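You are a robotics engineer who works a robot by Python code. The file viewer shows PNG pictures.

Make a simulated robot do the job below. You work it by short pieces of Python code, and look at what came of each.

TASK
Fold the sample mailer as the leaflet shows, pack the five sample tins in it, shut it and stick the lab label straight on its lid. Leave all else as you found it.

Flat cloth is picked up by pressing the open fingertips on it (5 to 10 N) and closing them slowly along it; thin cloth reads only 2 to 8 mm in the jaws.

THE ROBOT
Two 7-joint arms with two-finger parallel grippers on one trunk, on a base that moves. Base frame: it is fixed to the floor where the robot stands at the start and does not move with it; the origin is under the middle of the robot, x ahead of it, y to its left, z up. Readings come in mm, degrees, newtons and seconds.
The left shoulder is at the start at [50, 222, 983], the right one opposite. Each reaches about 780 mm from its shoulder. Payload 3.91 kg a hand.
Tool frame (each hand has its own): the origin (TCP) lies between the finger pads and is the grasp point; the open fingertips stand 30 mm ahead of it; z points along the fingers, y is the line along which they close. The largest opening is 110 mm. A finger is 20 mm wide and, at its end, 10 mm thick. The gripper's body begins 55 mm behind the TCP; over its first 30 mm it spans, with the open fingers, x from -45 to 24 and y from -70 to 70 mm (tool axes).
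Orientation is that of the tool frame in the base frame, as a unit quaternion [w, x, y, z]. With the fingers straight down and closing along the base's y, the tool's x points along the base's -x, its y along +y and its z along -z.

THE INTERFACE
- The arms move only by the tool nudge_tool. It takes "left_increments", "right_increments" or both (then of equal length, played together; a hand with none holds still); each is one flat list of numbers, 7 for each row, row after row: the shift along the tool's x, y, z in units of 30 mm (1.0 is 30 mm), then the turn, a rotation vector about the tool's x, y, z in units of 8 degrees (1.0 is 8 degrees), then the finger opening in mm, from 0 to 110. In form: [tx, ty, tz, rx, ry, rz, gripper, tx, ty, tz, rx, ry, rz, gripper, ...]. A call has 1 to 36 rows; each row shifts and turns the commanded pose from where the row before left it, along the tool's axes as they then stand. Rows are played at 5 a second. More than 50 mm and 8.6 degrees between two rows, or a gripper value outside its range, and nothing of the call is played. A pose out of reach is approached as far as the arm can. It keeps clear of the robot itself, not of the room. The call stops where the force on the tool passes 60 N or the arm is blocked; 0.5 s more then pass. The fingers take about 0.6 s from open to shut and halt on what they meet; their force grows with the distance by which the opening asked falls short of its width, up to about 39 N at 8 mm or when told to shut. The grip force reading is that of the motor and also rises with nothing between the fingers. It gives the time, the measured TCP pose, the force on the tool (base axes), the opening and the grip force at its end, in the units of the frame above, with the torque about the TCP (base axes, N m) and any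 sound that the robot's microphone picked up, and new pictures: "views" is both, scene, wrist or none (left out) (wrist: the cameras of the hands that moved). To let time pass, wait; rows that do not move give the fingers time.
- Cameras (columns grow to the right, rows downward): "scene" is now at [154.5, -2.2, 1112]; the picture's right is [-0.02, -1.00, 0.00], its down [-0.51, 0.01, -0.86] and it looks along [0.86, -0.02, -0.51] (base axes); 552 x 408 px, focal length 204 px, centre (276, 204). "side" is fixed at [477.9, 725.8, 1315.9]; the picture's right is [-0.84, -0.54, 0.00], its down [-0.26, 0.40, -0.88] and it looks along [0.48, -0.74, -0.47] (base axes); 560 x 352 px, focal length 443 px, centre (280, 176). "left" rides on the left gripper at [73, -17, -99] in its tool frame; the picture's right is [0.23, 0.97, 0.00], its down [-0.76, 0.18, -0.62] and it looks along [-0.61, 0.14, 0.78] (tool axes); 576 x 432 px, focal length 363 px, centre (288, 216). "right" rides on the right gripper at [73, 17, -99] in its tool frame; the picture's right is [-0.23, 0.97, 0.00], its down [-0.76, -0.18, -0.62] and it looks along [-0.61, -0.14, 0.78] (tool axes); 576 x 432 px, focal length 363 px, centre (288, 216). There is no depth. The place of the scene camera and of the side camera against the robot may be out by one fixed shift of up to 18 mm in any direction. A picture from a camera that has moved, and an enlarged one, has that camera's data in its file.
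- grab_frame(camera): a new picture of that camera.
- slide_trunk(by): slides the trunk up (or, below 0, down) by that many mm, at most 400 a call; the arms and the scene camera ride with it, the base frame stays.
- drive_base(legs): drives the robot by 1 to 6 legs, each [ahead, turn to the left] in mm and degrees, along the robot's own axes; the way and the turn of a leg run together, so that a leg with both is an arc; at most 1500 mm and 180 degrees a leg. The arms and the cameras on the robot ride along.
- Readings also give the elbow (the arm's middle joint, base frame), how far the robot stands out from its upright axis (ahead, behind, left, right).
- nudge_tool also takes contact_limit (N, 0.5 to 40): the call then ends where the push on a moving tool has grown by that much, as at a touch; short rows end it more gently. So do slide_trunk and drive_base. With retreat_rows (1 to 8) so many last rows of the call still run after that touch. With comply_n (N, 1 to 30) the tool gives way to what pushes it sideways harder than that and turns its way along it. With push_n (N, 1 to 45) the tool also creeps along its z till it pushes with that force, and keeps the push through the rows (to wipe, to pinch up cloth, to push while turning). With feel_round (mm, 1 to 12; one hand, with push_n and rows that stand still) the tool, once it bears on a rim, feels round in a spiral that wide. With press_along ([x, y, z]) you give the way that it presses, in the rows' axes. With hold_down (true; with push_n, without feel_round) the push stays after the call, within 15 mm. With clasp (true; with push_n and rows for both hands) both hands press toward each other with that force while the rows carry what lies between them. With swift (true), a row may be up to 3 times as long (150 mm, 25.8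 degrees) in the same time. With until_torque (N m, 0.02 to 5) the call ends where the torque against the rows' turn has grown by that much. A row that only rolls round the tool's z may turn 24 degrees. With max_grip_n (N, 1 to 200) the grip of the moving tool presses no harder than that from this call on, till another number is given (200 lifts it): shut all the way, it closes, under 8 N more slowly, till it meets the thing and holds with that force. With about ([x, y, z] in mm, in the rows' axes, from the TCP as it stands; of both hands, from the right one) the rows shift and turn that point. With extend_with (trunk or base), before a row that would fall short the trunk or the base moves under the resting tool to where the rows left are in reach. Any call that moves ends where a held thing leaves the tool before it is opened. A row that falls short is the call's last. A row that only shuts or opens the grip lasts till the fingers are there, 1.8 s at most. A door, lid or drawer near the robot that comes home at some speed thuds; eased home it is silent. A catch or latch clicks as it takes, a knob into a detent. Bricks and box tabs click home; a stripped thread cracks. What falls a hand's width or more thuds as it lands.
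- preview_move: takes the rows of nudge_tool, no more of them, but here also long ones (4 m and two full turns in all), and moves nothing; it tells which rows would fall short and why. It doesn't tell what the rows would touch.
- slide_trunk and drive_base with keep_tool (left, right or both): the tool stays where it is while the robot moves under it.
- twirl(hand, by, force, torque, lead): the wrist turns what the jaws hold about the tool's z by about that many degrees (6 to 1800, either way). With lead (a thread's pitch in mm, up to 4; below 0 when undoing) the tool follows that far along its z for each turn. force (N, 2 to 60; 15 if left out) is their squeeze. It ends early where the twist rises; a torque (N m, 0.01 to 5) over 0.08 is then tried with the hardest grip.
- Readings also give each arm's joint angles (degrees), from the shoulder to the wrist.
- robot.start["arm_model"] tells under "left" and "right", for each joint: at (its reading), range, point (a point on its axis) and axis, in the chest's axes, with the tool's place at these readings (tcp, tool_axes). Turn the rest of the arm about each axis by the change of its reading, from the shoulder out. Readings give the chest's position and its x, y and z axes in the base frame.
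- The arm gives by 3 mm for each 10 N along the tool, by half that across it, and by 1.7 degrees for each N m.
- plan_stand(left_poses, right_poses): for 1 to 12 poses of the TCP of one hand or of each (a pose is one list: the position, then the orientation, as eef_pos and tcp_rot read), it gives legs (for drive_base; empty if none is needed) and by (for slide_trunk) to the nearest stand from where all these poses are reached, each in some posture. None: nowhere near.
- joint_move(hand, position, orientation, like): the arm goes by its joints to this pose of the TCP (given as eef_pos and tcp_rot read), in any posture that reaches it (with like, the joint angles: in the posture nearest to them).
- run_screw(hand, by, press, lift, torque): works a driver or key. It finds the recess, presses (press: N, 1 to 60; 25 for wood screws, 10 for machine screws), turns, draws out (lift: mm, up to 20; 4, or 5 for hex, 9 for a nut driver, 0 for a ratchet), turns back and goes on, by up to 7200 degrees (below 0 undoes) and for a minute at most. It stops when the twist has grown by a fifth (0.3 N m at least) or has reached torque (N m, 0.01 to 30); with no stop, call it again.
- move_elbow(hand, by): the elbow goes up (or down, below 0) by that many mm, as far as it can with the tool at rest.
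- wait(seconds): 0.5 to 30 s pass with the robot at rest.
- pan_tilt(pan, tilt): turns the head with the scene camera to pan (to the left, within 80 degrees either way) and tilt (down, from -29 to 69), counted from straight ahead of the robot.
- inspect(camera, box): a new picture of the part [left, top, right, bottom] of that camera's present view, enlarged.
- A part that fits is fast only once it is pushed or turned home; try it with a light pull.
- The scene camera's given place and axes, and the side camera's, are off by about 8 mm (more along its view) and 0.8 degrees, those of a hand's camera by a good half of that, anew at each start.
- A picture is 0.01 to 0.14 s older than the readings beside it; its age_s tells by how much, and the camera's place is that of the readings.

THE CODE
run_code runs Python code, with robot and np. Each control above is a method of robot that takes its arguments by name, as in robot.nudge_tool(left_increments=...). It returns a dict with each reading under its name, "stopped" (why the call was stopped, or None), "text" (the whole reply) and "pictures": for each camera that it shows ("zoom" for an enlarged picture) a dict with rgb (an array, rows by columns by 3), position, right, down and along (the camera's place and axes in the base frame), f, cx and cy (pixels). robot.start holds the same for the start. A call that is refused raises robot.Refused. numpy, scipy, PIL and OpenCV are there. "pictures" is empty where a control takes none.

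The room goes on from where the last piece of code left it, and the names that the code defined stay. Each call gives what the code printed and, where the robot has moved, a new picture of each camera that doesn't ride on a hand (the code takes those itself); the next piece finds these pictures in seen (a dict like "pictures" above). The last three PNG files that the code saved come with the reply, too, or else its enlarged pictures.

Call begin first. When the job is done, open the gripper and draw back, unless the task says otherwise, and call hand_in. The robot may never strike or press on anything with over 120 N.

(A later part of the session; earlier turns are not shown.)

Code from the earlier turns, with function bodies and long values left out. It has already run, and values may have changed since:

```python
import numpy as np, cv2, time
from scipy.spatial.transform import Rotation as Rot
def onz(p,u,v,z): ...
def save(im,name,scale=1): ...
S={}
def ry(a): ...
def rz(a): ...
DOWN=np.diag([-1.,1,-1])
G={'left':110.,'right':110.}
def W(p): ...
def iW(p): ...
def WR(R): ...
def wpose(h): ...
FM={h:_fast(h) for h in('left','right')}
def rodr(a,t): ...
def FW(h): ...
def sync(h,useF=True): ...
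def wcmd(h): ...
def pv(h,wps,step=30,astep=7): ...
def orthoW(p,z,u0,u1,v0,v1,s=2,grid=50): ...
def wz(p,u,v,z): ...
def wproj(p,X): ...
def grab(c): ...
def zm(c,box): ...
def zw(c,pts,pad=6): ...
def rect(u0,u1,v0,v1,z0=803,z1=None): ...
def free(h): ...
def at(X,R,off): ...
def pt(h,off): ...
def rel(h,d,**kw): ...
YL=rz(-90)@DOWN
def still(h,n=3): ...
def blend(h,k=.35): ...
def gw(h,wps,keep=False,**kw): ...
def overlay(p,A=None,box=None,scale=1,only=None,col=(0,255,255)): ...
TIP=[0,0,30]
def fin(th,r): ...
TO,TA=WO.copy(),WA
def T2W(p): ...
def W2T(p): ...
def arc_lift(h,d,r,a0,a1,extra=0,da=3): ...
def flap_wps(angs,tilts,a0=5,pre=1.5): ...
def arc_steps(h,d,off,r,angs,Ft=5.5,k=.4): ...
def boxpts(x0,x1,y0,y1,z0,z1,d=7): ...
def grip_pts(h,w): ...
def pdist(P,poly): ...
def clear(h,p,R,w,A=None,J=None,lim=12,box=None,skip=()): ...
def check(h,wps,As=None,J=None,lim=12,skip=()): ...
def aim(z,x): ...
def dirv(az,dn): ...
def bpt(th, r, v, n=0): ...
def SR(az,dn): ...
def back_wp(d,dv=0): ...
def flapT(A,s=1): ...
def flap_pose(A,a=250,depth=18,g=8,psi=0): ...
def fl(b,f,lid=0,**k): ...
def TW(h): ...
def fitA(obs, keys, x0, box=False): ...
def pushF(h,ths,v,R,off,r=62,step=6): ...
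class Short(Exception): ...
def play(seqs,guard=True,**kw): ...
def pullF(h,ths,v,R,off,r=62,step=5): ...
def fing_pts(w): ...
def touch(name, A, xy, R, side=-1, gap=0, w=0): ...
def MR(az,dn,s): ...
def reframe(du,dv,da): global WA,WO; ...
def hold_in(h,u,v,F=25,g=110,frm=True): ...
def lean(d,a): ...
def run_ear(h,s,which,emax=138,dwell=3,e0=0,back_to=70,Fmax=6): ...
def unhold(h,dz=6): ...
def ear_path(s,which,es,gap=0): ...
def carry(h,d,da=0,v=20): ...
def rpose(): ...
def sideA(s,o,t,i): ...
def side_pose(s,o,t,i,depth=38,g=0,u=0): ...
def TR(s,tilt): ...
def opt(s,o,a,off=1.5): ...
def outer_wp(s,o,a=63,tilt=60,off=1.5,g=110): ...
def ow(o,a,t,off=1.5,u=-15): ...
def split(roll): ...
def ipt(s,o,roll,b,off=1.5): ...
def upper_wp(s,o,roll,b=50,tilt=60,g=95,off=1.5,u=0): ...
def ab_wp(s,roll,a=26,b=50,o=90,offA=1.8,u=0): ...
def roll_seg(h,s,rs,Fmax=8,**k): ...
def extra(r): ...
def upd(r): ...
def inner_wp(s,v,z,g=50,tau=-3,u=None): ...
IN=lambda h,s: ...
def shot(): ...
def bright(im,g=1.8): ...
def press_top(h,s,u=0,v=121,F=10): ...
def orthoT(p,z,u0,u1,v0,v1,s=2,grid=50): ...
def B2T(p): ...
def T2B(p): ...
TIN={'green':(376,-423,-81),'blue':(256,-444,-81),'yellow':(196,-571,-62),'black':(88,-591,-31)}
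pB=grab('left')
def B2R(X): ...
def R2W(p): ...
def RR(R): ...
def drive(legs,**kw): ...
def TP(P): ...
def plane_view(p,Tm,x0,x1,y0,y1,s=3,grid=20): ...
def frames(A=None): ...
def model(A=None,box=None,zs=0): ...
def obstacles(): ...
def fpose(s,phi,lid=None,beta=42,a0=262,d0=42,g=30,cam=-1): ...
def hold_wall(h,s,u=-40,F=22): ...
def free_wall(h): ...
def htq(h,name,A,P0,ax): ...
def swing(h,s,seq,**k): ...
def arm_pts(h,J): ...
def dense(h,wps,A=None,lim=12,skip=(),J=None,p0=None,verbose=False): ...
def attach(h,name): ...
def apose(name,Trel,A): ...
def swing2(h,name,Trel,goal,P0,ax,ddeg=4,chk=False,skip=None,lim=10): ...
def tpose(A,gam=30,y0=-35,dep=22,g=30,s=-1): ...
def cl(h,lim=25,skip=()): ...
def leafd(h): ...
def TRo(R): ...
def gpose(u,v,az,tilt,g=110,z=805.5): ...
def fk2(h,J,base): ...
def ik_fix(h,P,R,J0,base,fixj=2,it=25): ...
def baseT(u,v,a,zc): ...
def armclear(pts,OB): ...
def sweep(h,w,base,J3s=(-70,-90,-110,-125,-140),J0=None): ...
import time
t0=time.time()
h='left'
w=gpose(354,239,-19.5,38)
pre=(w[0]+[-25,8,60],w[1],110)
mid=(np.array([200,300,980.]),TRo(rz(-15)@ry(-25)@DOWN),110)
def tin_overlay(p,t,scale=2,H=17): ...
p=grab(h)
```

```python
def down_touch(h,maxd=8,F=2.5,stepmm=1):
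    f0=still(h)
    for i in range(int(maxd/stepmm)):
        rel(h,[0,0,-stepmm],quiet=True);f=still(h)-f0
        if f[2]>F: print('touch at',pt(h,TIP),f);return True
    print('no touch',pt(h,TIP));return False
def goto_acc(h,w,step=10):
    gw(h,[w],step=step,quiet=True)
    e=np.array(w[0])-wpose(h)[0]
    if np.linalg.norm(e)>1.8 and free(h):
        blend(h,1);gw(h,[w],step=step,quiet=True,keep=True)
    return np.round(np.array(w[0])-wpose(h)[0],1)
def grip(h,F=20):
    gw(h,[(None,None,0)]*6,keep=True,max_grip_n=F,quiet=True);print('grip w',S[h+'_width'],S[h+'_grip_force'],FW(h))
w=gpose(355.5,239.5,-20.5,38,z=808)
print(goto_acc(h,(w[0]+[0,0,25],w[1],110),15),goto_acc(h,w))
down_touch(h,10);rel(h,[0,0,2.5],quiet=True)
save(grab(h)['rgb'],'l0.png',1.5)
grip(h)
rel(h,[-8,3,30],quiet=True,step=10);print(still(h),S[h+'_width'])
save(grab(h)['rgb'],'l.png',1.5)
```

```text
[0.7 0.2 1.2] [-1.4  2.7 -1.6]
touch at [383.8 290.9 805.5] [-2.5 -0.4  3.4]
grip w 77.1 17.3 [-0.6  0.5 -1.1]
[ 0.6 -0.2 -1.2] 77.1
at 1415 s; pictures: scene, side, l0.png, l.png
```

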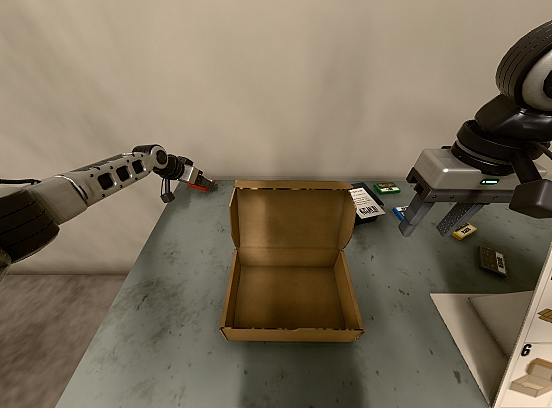

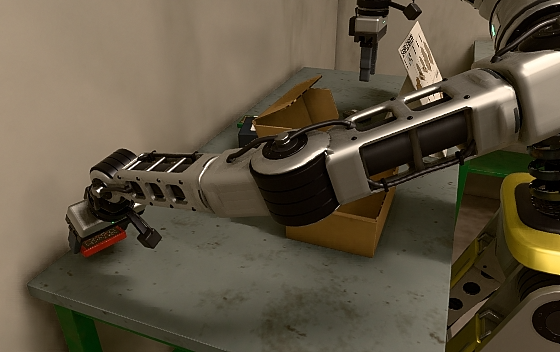

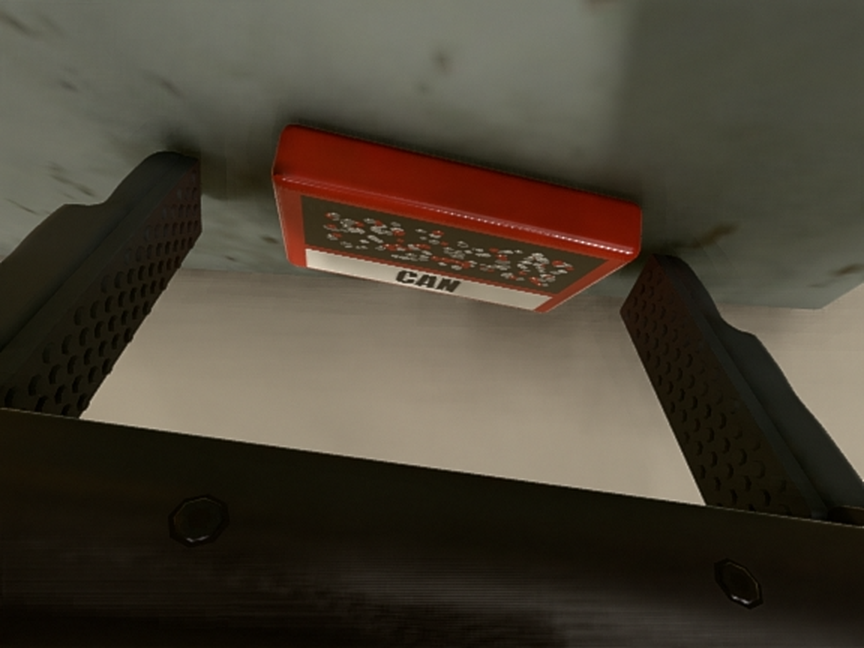

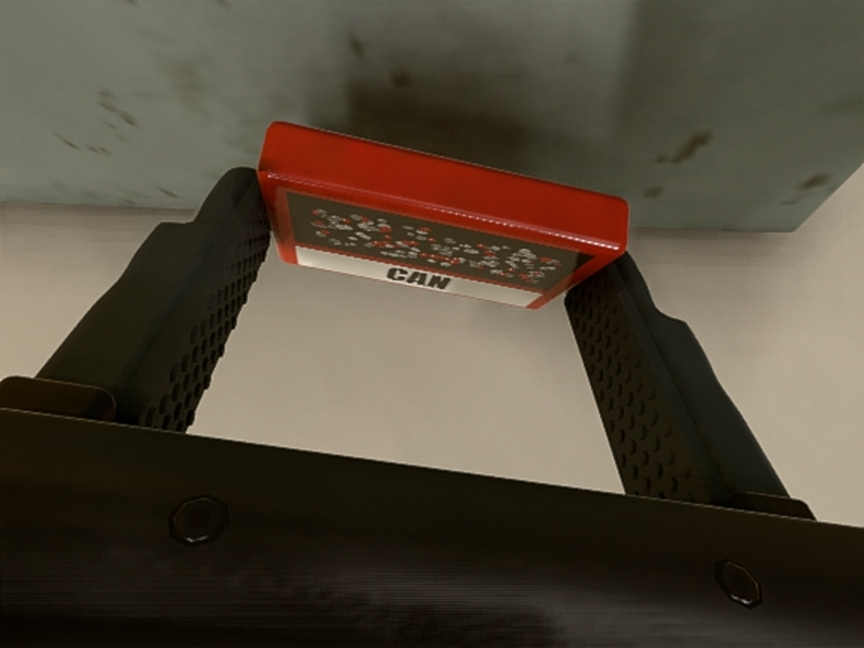

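```python
def wpose_g(u,v,az,tilt,g,z):
    R=rz(az)@ry(-tilt)@DOWN;X=np.array([u,v,z+10*np.sin(np.radians(abs(tilt)))])+R[:,2]*[1,1,0]*6
    return (at(X,R,TIP),R,g)
def restage(h,u,v,az,tilt,open_=104):
    w=wpose_g(u,v,az,tilt,0,807)
    gw(h,[(w[0]+[0,0,25],w[1],0)],quiet=True,step=20);goto_acc(h,w)
    down_touch(h,10,F=2.5)
    gw(h,[(None,None,open_)]*4,keep=True,quiet=True,max_grip_n=200);rel(h,[0,0,8],quiet=True)
    w=wpose_g(u,v,az,0,open_,812);gw(h,[w],quiet=True,astep=6)
def pick_here(h,u,v,az,g=104):
    print(goto_acc(h,wpose_g(u,v,az,0,g,803.5)));grip(h);rel(h,[0,0,25],quiet=True,step=12)
w1=wpose_g(250,280,-25,38,0,880);w2=wpose_g(80,240,-50,38,0,860)
dense(h,[w1,w2,wpose_g(80,240,-50,38,0,807),wpose_g(80,240,-50,0,104,807)],lim=20)
gw(h,[w1,w2],step=25)
restage(h,80,240,-50,38)
p=grab(h);save(p['rgb'],'l.png',1.5);save(orthoW(zw('scene',rect(20,140,170,310,800,830)),816,20,140,170,310,4,20),'o.png')
```

```text
dense left {(2, 'fing-table'): 7.0, (3, 'fing-table'): 5.0} J [ 56.  50. -76. 106.  66. -83.   4.]
t=1418 left p=[ 69.8 247.6 893.2] F=[ 0.7 -0.1 -0.4] w=77.1 J=[ 58  77 -84 123  72 -35  -4] ERR [-0.7 -3.7  3.4]
touch at [ 82.9 235.9 809.2] [-0.6  0.5  5.4]
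at 1431 s; pictures: scene, side, l.png, o.png
```

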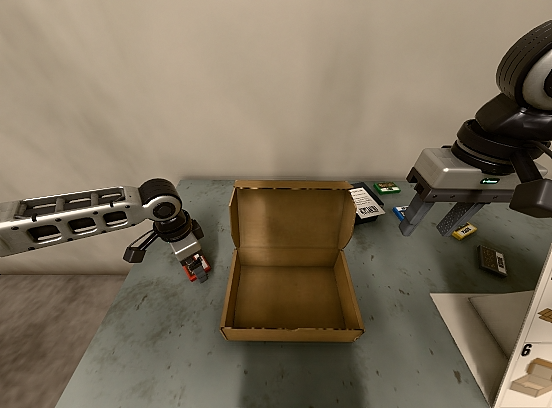

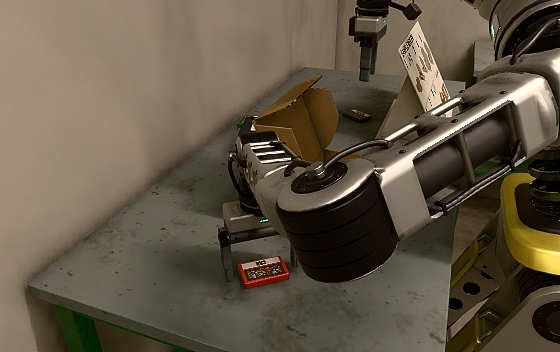

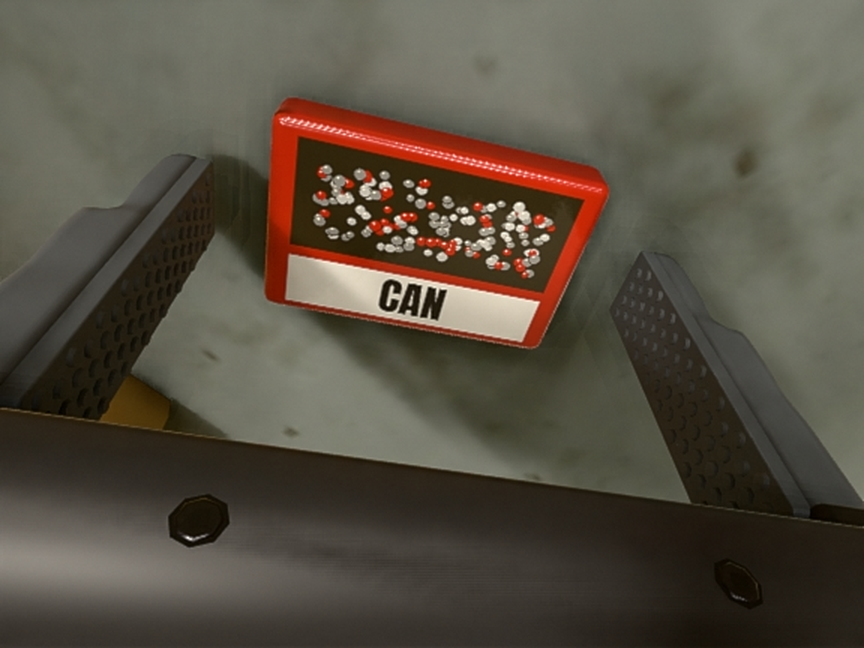

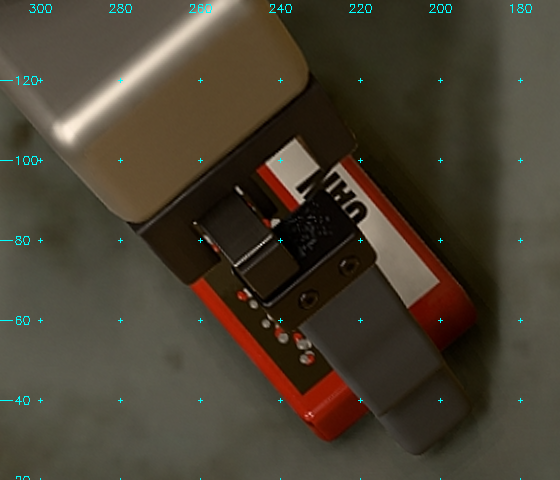

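```python
C=np.array([wz(p,x/1.5,y/1.5,816) for x,y in((275,112),(608,187),(538,348),(266,300))]);print(np.round(C,1),C.mean(0),np.linalg.norm(C[0]-C[1]),np.linalg.norm(C[1]-C[2]),pt(h,TIP))
c=C.mean(0);pick_here(h,c[0],c[1],-50)
def box_pose(u,v,z,g=0): return (at([u,v,z],YL,TIP),YL,g)
wps=[wpose_g(c[0]-10,c[1],-60,0,0,915),box_pose(5,150,920),box_pose(5,57,915),box_pose(5,57,812)]
G0=G[h];G[h]=78;dense(h,[(w[0],w[1],88) for w in wps],lim=15);G[h]=G0
```

```text
[[ 37.1 235.3 816. ]
 [ 94.1 282.9 816. ]
 [126.6 245.6 816. ]
 [ 68.7 197.3 816. ]] [ 81.6 240.3 816. ] 74.22116067916049 49.408131301140315 [ 81.7 240.1 810.6]
[-0.8  0.1  1.4]
grip w 77.1 18.8 [ 0.4 -0.2  0.3]
dense left {(1, 'body-fL'): 1.0, (2, 'fing-fL'): -0.0, (2, 'body-tuck'): 13.0, (2, 'body-fL'): -1.0, (3, 'fing-table'): 12.0, (3, 'fing-floor'): 9.0, (3, 'body-lid'): 12.0} J [  75.   22. -104.  111.   69.  -78.    2.]
at 1435 s; pictures: scene, side
```

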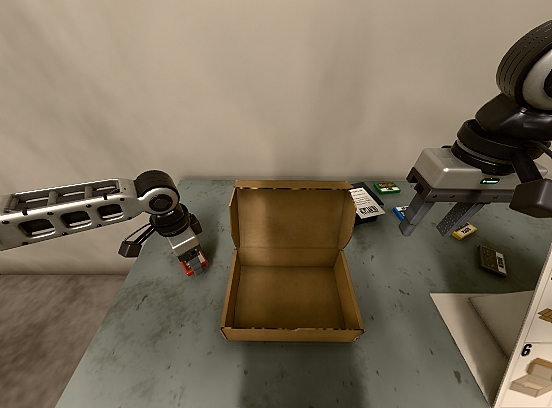

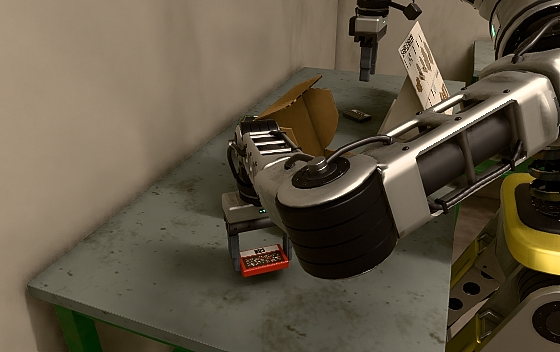

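```python
wps=[wpose_g(30,250,-70,0,0,915),box_pose(-30,200,912),box_pose(-30,60,912),box_pose(0,57,880),box_pose(0,57,815)]
dense(h,[(w[0],w[1],80) for w in wps],lim=12)
gw(h,wps[:4],step=20);print(goto_acc(h,box_pose(0,57,812)))
down_touch(h,10,F=2.5)
gw(h,[(None,None,92)]*4,keep=True,quiet=True,max_grip_n=200)
gw(h,[box_pose(0,57,860,92),box_pose(-30,50,915,92)],quiet=True,step=15)
save(grab(h)['rgb'],'l.png',1.5)
```

```text
dense left {} J [  75.   22. -104.  113.   69.  -78.    4.]
t=1440 left p=[ -0.   58.2 909.8] F=[ 1.2 -0.2 -0.8] w=77.1 J=[ 73  24 -90 118  73 -91   3]
[ 0.4 -0.3 -0.8]
touch at [  1.   55.5 803.9] [ 0.2 -0.9  2.7]
at 1457 s; pictures: scene, side, l.png
```

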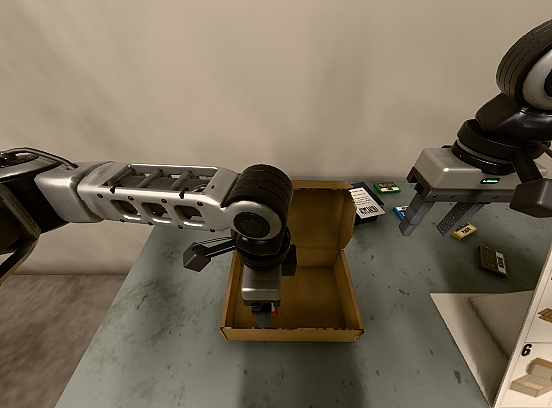

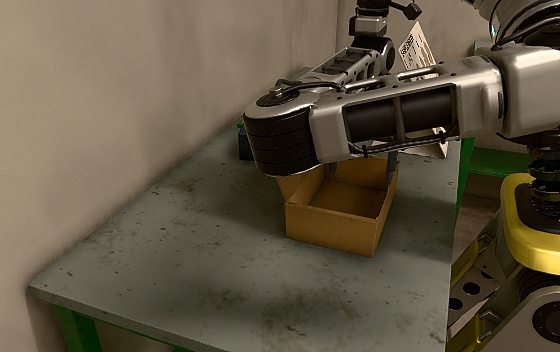

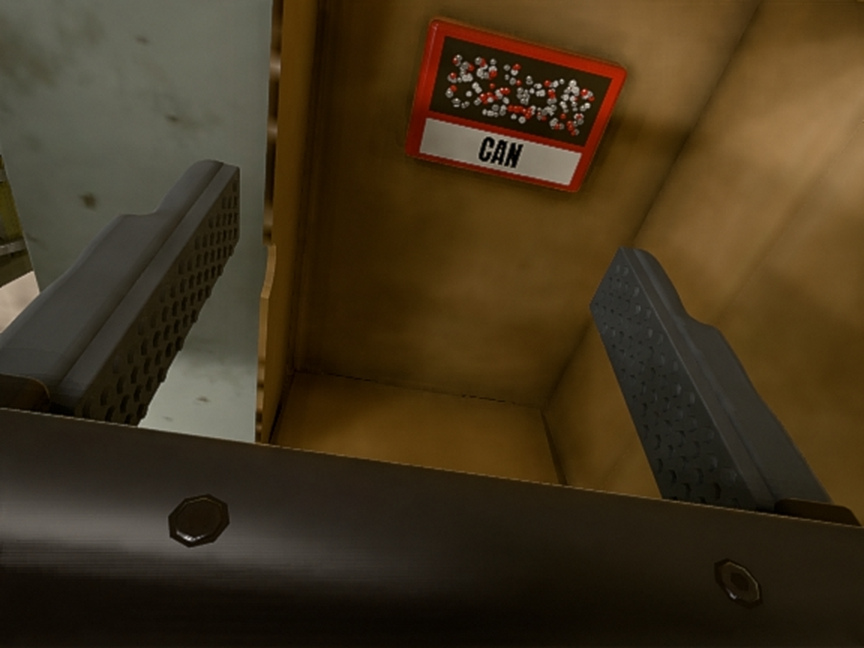

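```python
def slide_box(h,s,du,dv,da=0,u=-50):
    hold_wall(h,s,u=u,F=14)
    p,R=wcmd(h);p1=rz(da)@[p[0],p[1],0]+[du,dv,p[2]]
    gw(h,[(p1,rz(da)@R)],step=8,astep=2,keep=True);print(still(h))
    free_wall(h);reframe(du,dv,da)
wps=[(at([-40,80,935],rz(-45)@DOWN,TIP),rz(-45)@DOWN,34),(at([-50,122,915],DOWN,TIP),DOWN,34)]
dense(h,wps,lim=12)
gw(h,wps,quiet=True)
slide_box(h,1,0,75)
print(W2T([0,0,0]))
gw(h,[(R2W([295,260,1060]),RR(rz(-30)@DOWN),60)],quiet=True) if False else None
z1=zw('scene',rect(-100,130,-190,190,800,1110));save(overlay(z1,scale=2),'s.png')
```

```text
dense left {} J [  89.   37. -101.  137.   81.  -83.   99.]
pinch 9.2 [ 0.1  0.4 -0.3] [-50.  120.3 875.6]
t=1468 left p=[-50.7 195.4 875. ] F=[-0.1  0.4  2.1] w=9.2 J=[ 61  56 -88 137  62 -86  81]
[-0.4  1.3  0.6]
[-21.3  13.    0. ]
at 1470 s; pictures: scene, side, s.png
```

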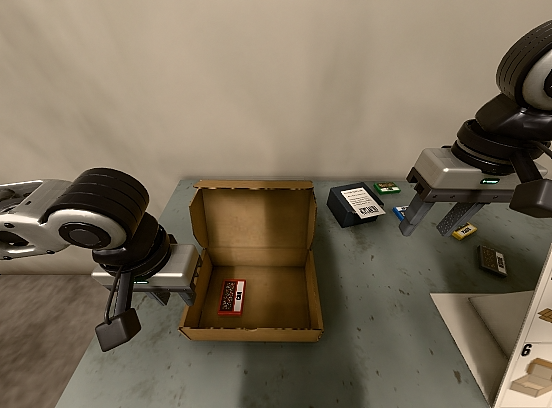

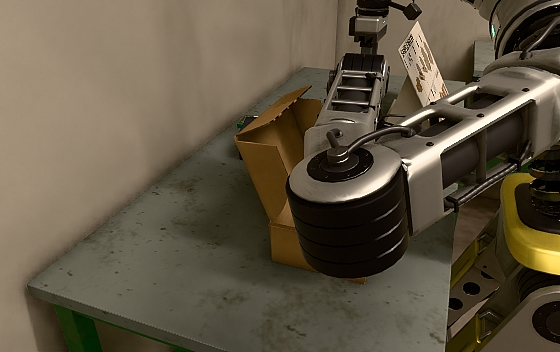

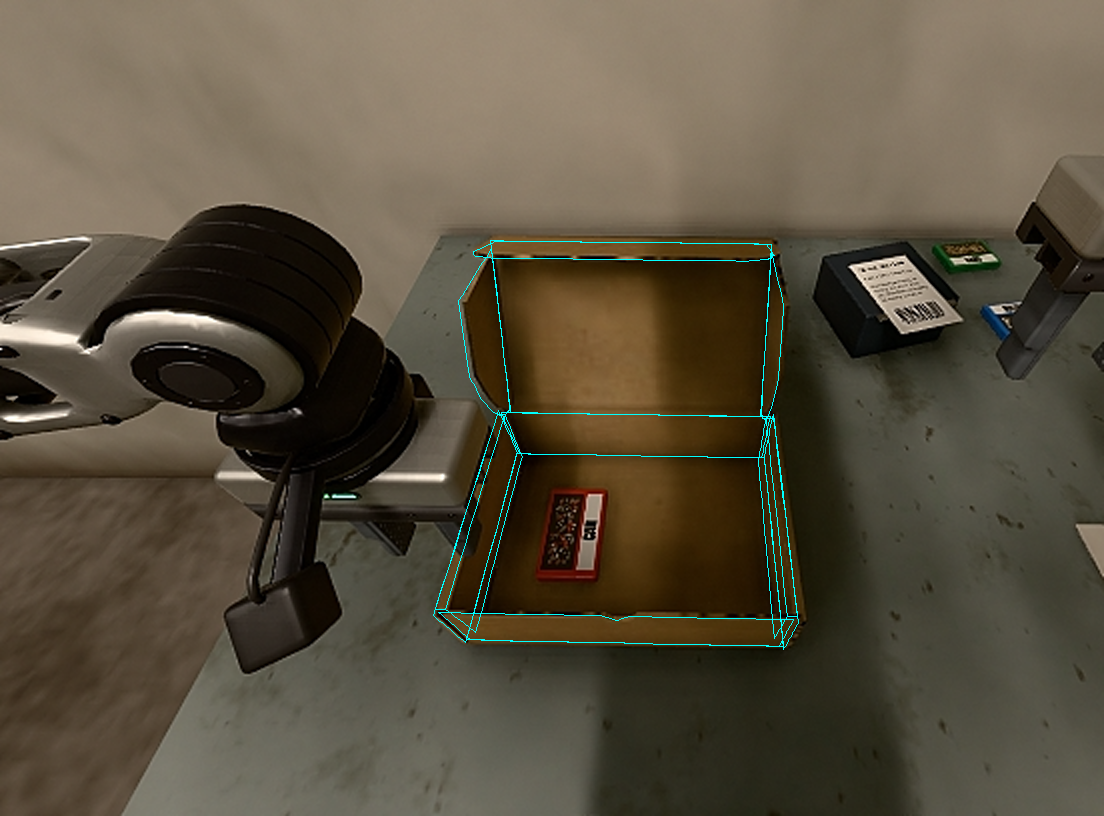

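```python
reframe(0,-2.5,0)
print('bin',B2T(onz(pB,60,24,0)),B2T(onz(pB,247,135,0)))
gw('left',[(R2W([300,240,1040]),RR(DOWN),60)],quiet=True)
drive([[-340,0]])
wr=[(R2W([280,-380,1020]),RR(rz(-25)@DOWN),50),(R2W([90,-490,980]),RR(rz(-70)@DOWN),50)]
dense('right',wr,verbose=True);gw('right',wr);print(S['stands out'],B2R(S['right_elbow']))
upd(robot.pan_tilt(pan=-65,tilt=40))
ps=grab('scene');save(ps['rgb'],'s.png',2)
```

```text
bin [-1496.7   628.5     0. ] [-1461.7  -281.2     0. ]
drive None t 1474.0 (array([-680.2,  -63.6,    0. ]), 1.5600000000000005)
0 [-377. -440. 1020.] [ 91.  98. -83. 130.  95. -96.  58.]
1 [-565. -552.  980.] [ 67. 146. -88. 132.  97. -69.  56.]
dense right {} J [ 67. 146. -88. 132.  97. -69.  56.]
t=1477 right p=[-565.  -552.8  980.1] F=[ 0.  -1.  -0.4] w=49.8 J=[ 94 146 -92 132  88 -93  56]
[343.0, 293.0, 554.0, 540.0] [-180.  -408.2 1156. ]
at 1479 s; pictures: scene, side, s.png
```

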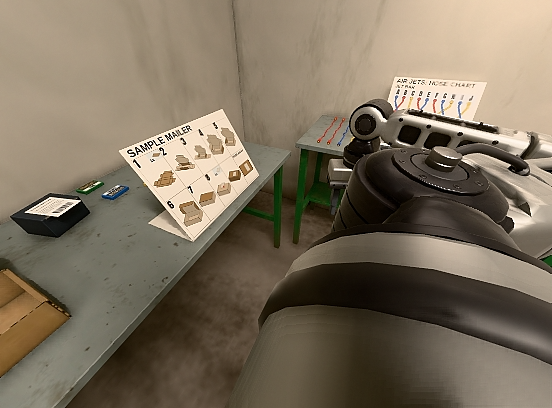

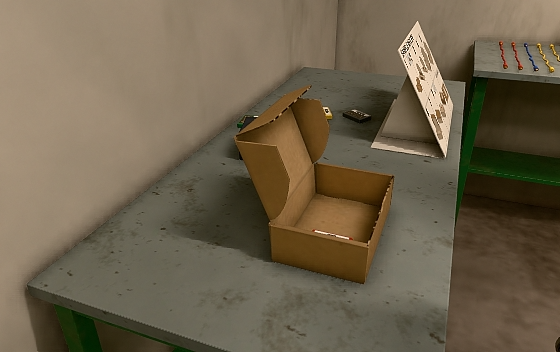

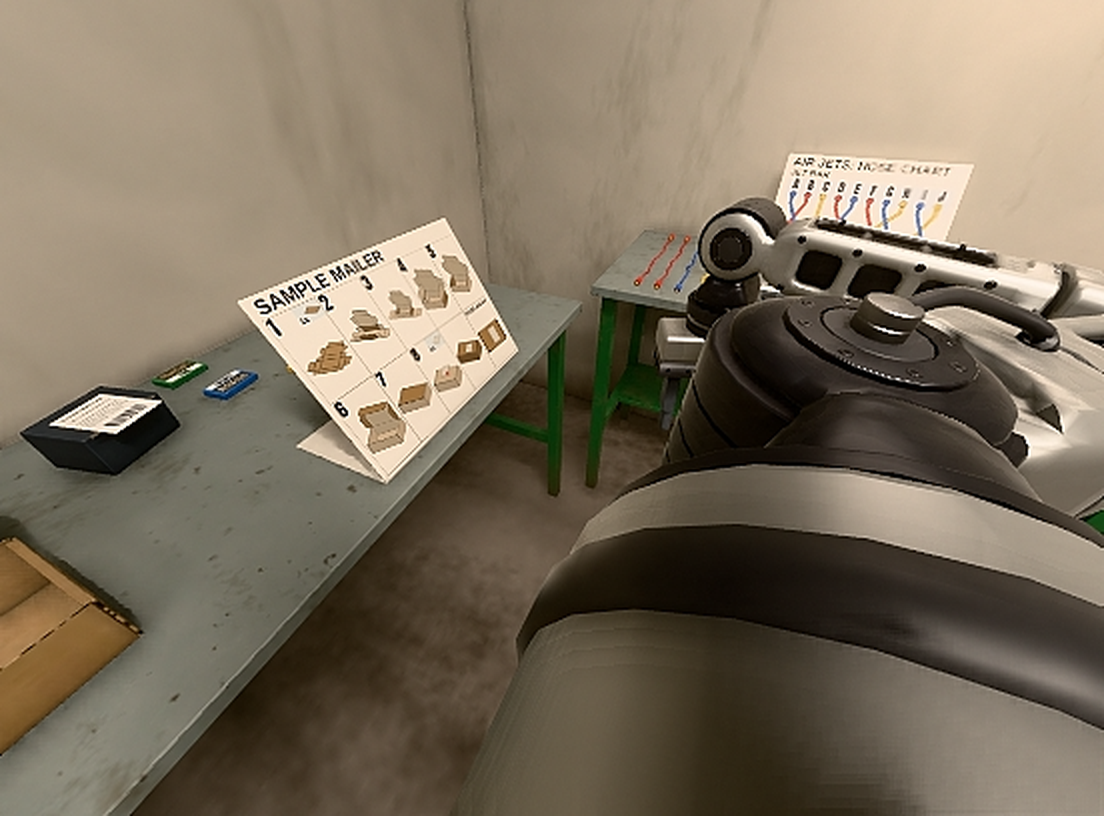

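```python
print('legs',B2T(onz(ps,296,243,0)),B2T(onz(ps,277,247,0)))
upd(robot.pan_tilt(pan=0,tilt=45))
P,a=rpose();drive([[0,-90-a]])
P,a=rpose();drive([[(-490-P[1])/np.sin(np.radians(a)),0]])
P,a=rpose();drive([[0,1.5-a]])
print(B2R(S['left_elbow']),S['stands out'])
ps=grab('scene');save(overlay(ps,scale=2),'s.png')
```

```text
legs [ -258. -1172.     0.] [ -139.4 -1068.      0. ]
drive None t 1485.2 (array([-678.9,  -60.8,    0. ]), -92.44)
drive None t 1488.0 (array([-702.6, -485.7,    0. ]), -92.54)
drive None t 1492.5 (array([-698.8, -490. ,    0. ]), 2.76)
[ 179.4  490.5 1164.9] [343.0, 293.0, 554.0, 539.0]
at 1492 s; pictures: scene, side, s.png
```

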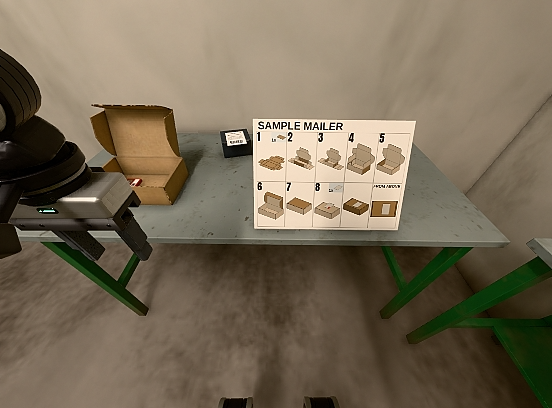

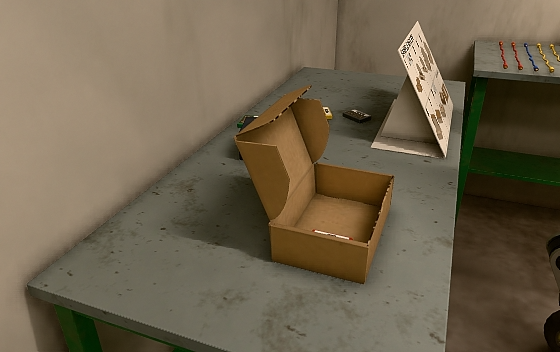

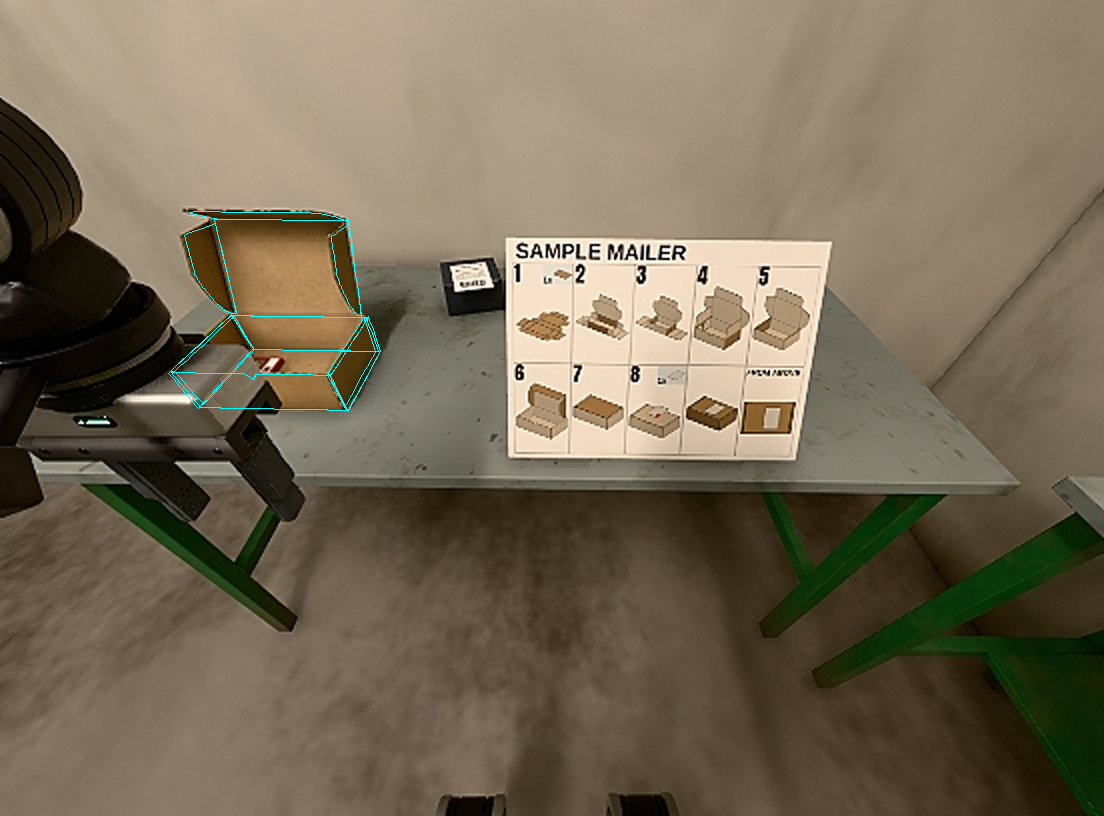

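```python
print('edge',B2T(onz(ps,276,240,800)),B2T(onz(ps,450,242,800)))
drive([[200,0]])
zq=zw('scene',TP([[-190,-560,808],[-115,-560,935],[-105,-803,935],[-179,-805,812]]));save(zq['rgb'],'z.png',2)
P,a=rpose();t0=S['t'];drive([[-345-P[0],0]]);P,a=rpose();t0=S['t'];drive([[-320-P[0],0]]);print(S['t']-t0)
print(cl('left',30),cl('right',30))
ps=grab('scene');save(overlay(ps,scale=2),'s.png')
```

```text
edge [-224.6 -460.9  800. ] [-209.9 -949.2  800. ]
drive None t 1494.3 (array([-500.2, -479.6,    0. ]), 2.5600000000000005)
drive None t 1496.0 (array([-344.7, -469.4,    0. ]), 2.8599999999999994)
drive stopped in leg 1: the robot was blocked (the scanner: something stands in the base's way); the commanded pose is now the measured one t 1498.3 (array([-334.2, -470.7,    0. ]), 2.8599999999999994)
2.2999999999999545
[] []
at 1498 s; pictures: scene, side, z.png, s.png
```

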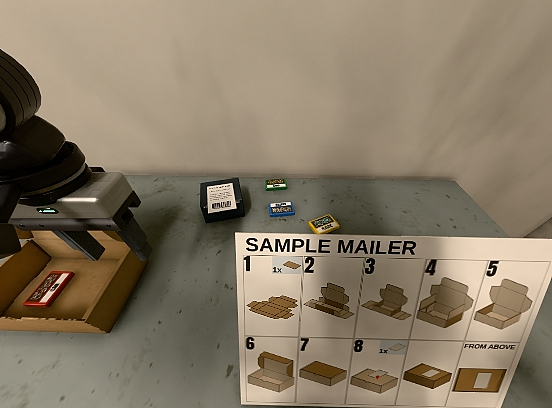

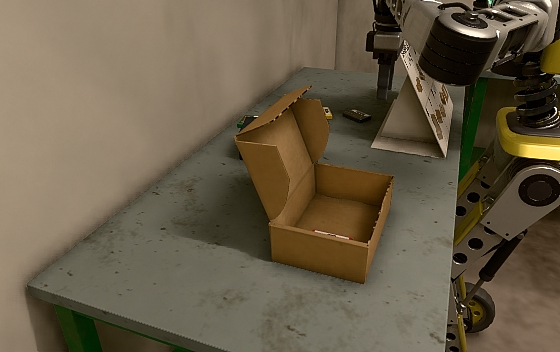

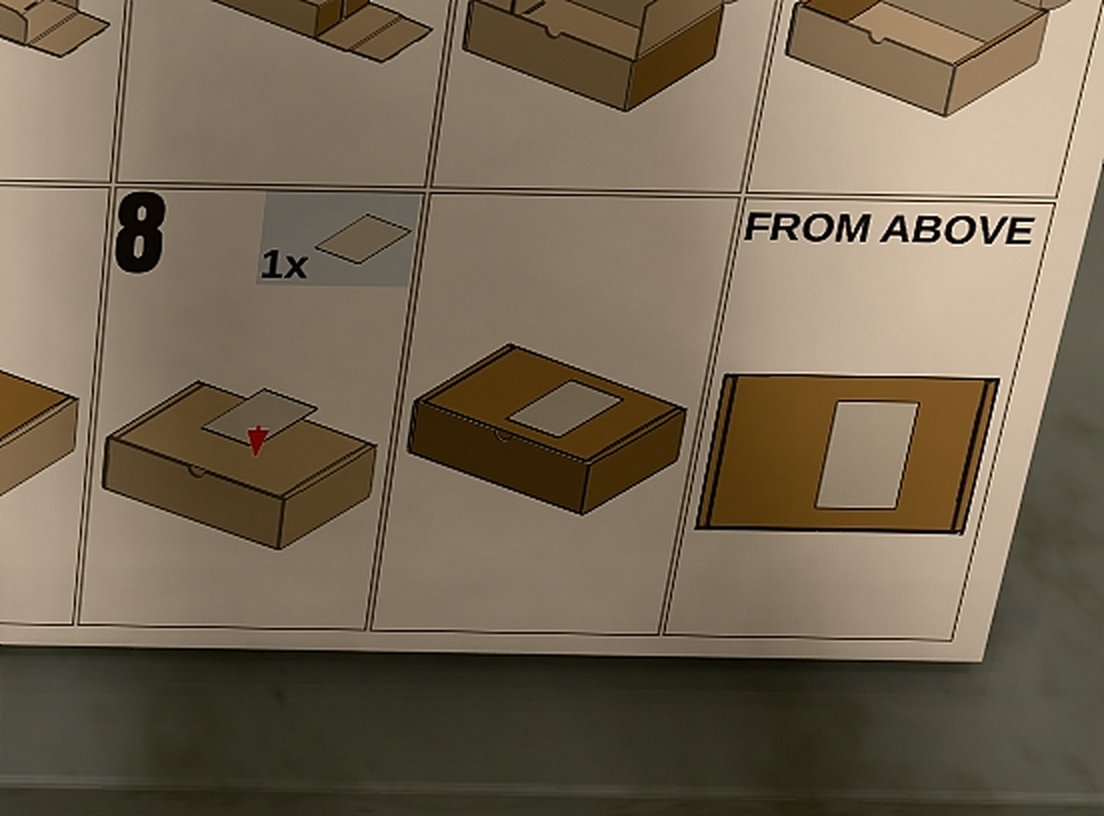

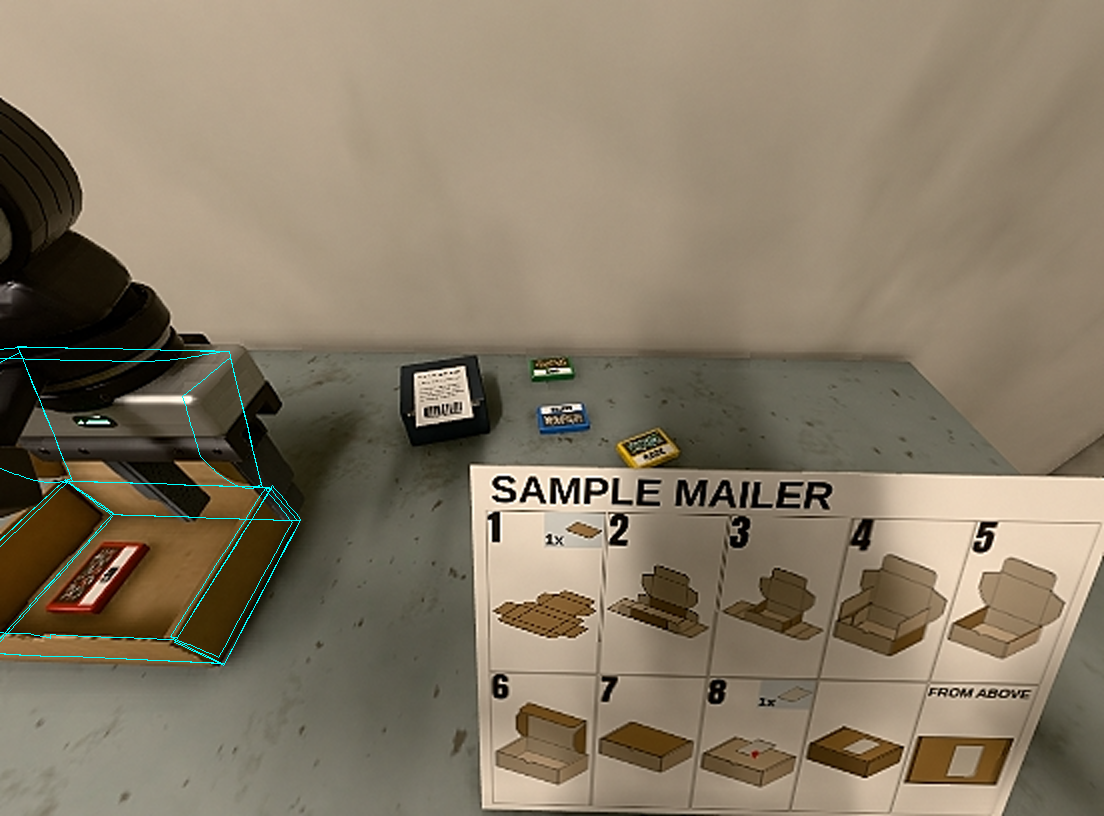

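```python
zt=zw('scene',TP([[150,-180,800],[420,-180,880],[150,-640,800],[420,-640,830]]));save(orthoT(zt,816,150,430,-640,-340,3.5,20),'o.png')
save(orthoT(zt,872,150,380,-400,-160,4,20),'o2.png')
h='left';P,a=rpose();base=baseT(P[0],P[1],a,S['chest position'][2]);print(S['chest position'],S['trunk travel left (down, up)'])
for n,az,tls in(('blue',9,(0,10,20)),('green',9,(35,45,50)),('yellow',28,(0,10)),('yellow',-62,(20,35)),('black',-121,(10,20,30)),('black',-31,(0,10))):
    for tl in tls:
        w=gpose(*TIN[n][:2],az,tl);o=sweep(h,w,base,J3s=(-60,-80,-100,-120))
        print(n,az,tl,[x[:3] for x in o],o[1][3] if len(o)>1 else None,clear(h,w[0],w[1],110,None,None,3))
```

```text
[530.6, -452.7, 1172.6] [-415.0, 67.0]
blue 9 0 [] None ['fing-disp 32', 'body-disp 36']
blue 9 10 [(-60, 33, 162), (-80, 42, 155), (-100, 49, 159), (-120, 52, 174)] [71, -8, -80, 33, 61, -74, 48] ['fing-disp 31', 'body-disp 36']
blue 9 20 [(-60, 50, 133), (-80, 59, 119), (-100, 64, 126), (-120, 66, 154)] [67, -1, -80, 51, 48, -73, 61] ['fing-disp 31', 'body-disp 37']
green 9 35 [] None ['body-disp 40']
green 9 45 [] None ['body-disp 36']
green 9 50 [] None ['body-disp 34']
yellow 28 0 [] None []
yellow 28 10 [] None []
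yellow -62 20 [(-60, 18, 166), (-80, 26, 151), (-100, 33, 155), (-120, 39, 182)] [66, -7, -80, 49, 67, -64, -10] []
yellow -62 35 [(-60, 49, 124), (-80, 58, 101), (-100, 58, 103), (-120, 56, 137)] [61, 4, -80, 64, 65, -49, -7] []
black -121 10 [(-60, -12, 192), (-80, -1, 169), (-100, 6, 172), (-120, 23, 208)] [63, -11, -80, 58, 68, -83, -57] ['fing-leafback 26']
black -121 20 [(-60, 7, 169), (-80, 17, 148), (-100, 22, 152), (-120, 30, 186)] [63, -7, -80, 58, 78, -77, -63] ['fing-leafback 27']
black -121 30 [(-60, 26, 153), (-80, 35, 134), (-100, 37, 136), (-120, 39, 166)] [63, -4, -80, 57, 89, -73, -70] ['fing-leafback 28']
black -31 0 [(-60, -34, 218), (-80, -20, 195), (-100, -11, 197), (-120, 13, 230)] [62, -16, -80, 56, 58, -89, 36] ['cam-leafback 31']
black -31 10 [(-60, -27, 200), (-80, -10, 162), (-100, -8, 164), (-120, 11, 211)] [58, -9, -80, 70, 49, -85, 42] ['cam-leafback 10', 'wrist-leaf 38']
at 1498 s; pictures: o.png, o2.png
```

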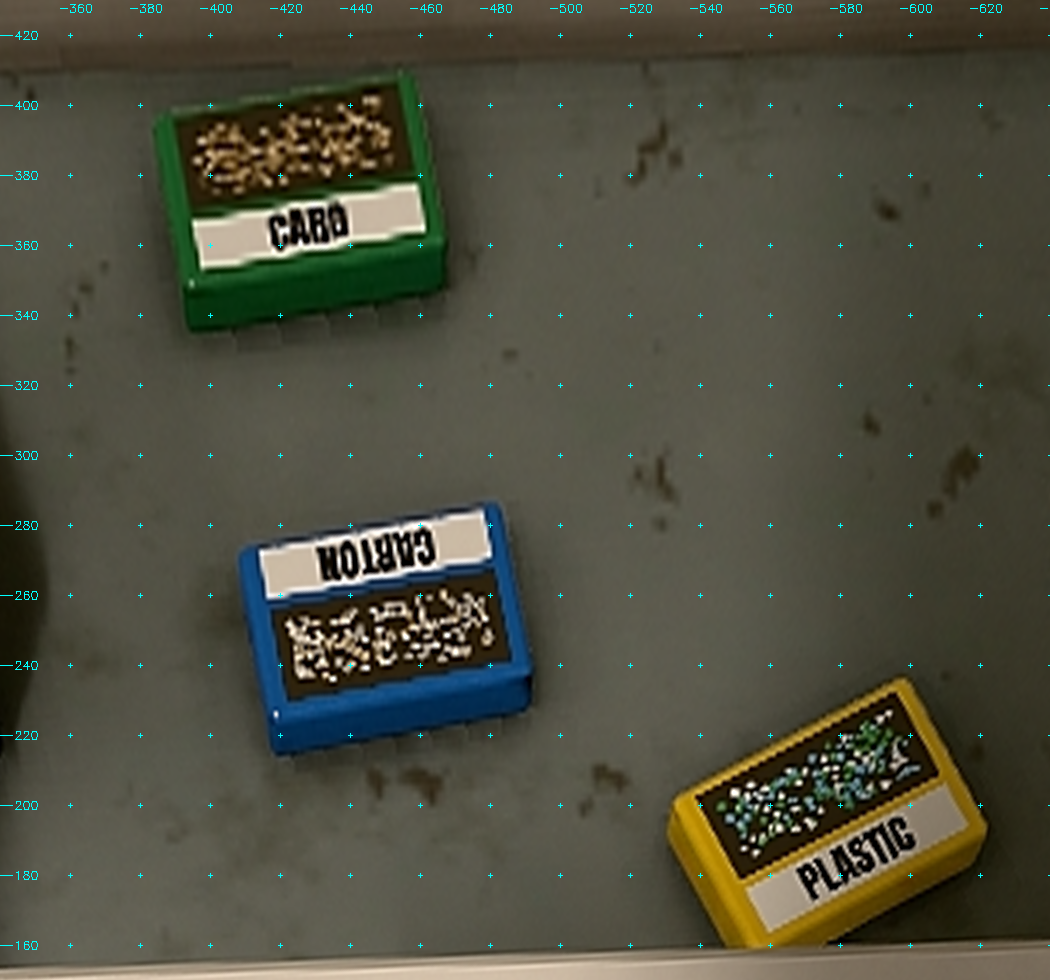

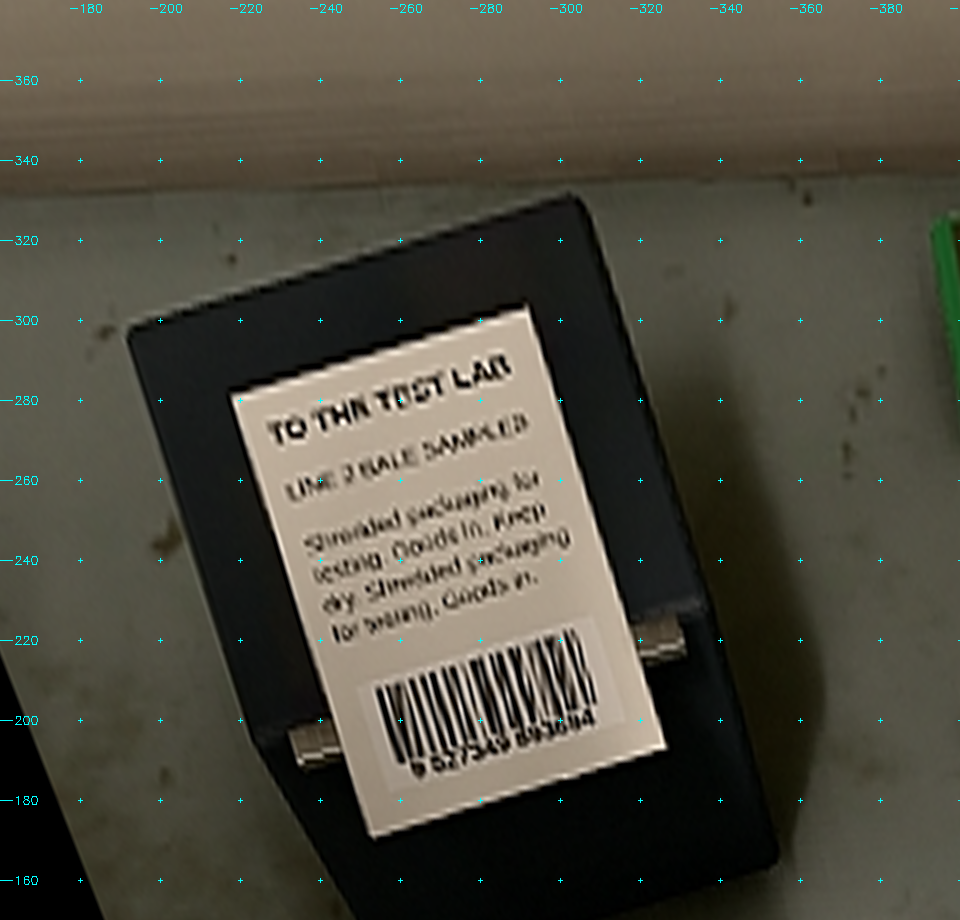

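```python
TIN.update(green=(379,-426.5,-80.5),blue=(255.5,-450,-80),yellow=(197,-576,-61))
_ob0=obstacles
def obstacles():
    o=_ob0();o['disp']=TP([[195,-223,872],[298,-192,872],[331,-304,872],[228,-337,872]]);o['label']=TP([[281,-217,873],[304,-292,873],[193,-326,873],[170.5,-253,873]]);return o
for zc in (1130,1100,1070):
    base=baseT(P[0],P[1],a,zc);print('zc',zc)
    for n,az,tl in(('blue',9,10),('green',9,40),('green',9,45),('green',9,50),('yellow',-62,30),('black',-121,30)):
        w=gpose(*TIN[n][:2],az,tl);o=sweep(h,w,base,J3s=(-60,-80,-100,-120),J0=[70,0,-80,50,50,-60,40])
        print('  ',n,az,tl,[x[:3] for x in o],o[1][3] if len(o)>1 else None)
    for vv in (0,-57):
        o=sweep(h,box_pose(0,vv,805),base,J3s=(-60,-80,-100,-120),J0=[70,60,-80,110,80,-80,-40]);print('   box',vv,[x[:3] for x in o],o[1][3] if len(o)>1 else None)
```

```text
zc 1130
   blue 9 10 [(-60, 48, 146), (-80, 54, 137), (-100, 56, 142), (-120, 55, 161)] [74, -6, -80, 39, 64, -79, 51]
   green 9 40 [] None
   green 9 45 [(-60, 8, 192), (-80, 9, 190), (-100, 9, 190), (-120, 7, 192)] [71, -16, -80, 15, 33, -45, 57]
   green 9 50 [(-60, 31, 168), (-80, 36, 163), (-100, 35, 163), (-120, 28, 170)] [68, -11, -80, 26, 21, -47, 67]
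   yellow -62 30 [(-60, 53, 125), (-80, 60, 102), (-100, 57, 107), (-120, 52, 143)] [67, 1, -80, 64, 68, -58, -4]
   black -121 30 [(-60, 43, 139), (-80, 50, 117), (-100, 46, 120), (-120, 42, 155)] [67, -2, -80, 62, 92, -75, -66]
   box 0 [(-60, 239, 40), (-80, 239, 40), (-100, 239, 40), (-120, 239, 40)] [60, 90, -80, 105, 85, -71, -76]
   box -57 [(-60, 239, 37), (-80, 239, 37), (-100, 239, 37), (-120, 239, 37)] [60, 87, -80, 113, 80, -73, -64]
zc 1100
   blue 9 10 [(-60, 59, 136), (-80, 63, 126), (-100, 62, 131), (-120, 58, 152)] [77, -4, -80, 43, 66, -82, 53]
   green 9 40 [(-60, -1, 202), (-80, -2, 202), (-100, -2, 203), (-120, -2, 203)] [76, -19, -80, 8, 45, -48, 47]
   green 9 45 [(-60, 37, 161), (-80, 42, 155), (-100, 41, 156), (-120, 35, 164)] [73, -10, -80, 27, 33, -52, 60]
   green 9 50 [(-60, 49, 148), (-80, 57, 139), (-100, 56, 140), (-120, 46, 151)] [71, -7, -80, 35, 23, -53, 67]
   yellow -62 30 [(-60, 64, 118), (-80, 68, 93), (-100, 61, 99), (-120, 53, 137)] [71, 2, -80, 67, 70, -61, -2]
   black -121 30 [(-60, 54, 132), (-80, 59, 108), (-100, 51, 112), (-120, 43, 149)] [71, -1, -80, 65, 95, -76, -63]
   box 0 [(-60, 226, 40), (-80, 226, 40), (-100, 226, 40), (-120, 226, 40)] [65, 91, -80, 106, 86, -76, -76]
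   box -57 [(-60, 226, 37), (-80, 226, 37), (-100, 226, 37), (-120, 226, 37)] [65, 88, -80, 115, 83, -77, -64]
zc 1070
   blue 9 10 [(-60, 64, 129), (-80, 71, 119), (-100, 67, 124), (-120, 58, 145)] [81, -3, -80, 45, 68, -85, 54]
   green 9 40 [(-60, 32, 167), (-80, 35, 163), (-100, 34, 164), (-120, 29, 170)] [78, -12, -80, 23, 44, -56, 52]
   green 9 45 [(-60, 51, 146), (-80, 57, 138), (-100, 56, 140), (-120, 47, 150)] [76, -7, -80, 34, 34, -57, 60]
   green 9 50 [(-60, 60, 137), (-80, 68, 124), (-100, 68, 126), (-120, 57, 139)] [73, -5, -80, 40, 26, -57, 66]
   yellow -62 30 [(-60, 73, 113), (-80, 74, 86), (-100, 65, 93), (-120, 52, 132)] [74, 3, -80, 69, 72, -63, -1]
   black -121 30 [(-60, 64, 127), (-80, 66, 101), (-100, 55, 107), (-120, 42, 144)] [74, 0, -80, 67, 98, -77, -61]
   box 0 [(-60, 213, 40), (-80, 213, 40), (-100, 213, 40), (-120, 213, 40)] [71, 93, -80, 108, 88, -81, -77]
   box -57 [(-60, 213, 37), (-80, 213, 37), (-100, 213, 37), (-120, 213, 37)] [71, 90, -80, 116, 86, -82, -65]
at 1498 s; pictures: none, as the robot has not moved
```

```python
rel('right',[0,0,50],quiet=True)
def trunk(by):
    r=upd(robot.slide_trunk(by=float(by)));sync('left',False);sync('right',False);print('trunk',r['stopped'],S['chest position'],rpose())
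trunk(-45)
save(zm('side',[400,20,560,340])['rgb'],'a.png',1.5)
trunk(-45)
save(zm('side',[400,20,560,340])['rgb'],'b.png',1.5)
print(cl('left',30),cl('right',30),wpose('left')[0],W2T(wpose('right')[0]))
```

```text
trunk None [530.3, -451.7, 1125.6] (array([-334.2, -470.7,    0. ]), 2.8599999999999994)
trunk None [530.1, -453.8, 1079.9] (array([-334.2, -470.7,    0. ]), 2.8599999999999994)
[] [] [ -29.4 -229.7  950.7] [-214.3 -960.8  940.8]
at 1502 s; pictures: scene, side, a.png, b.png
```

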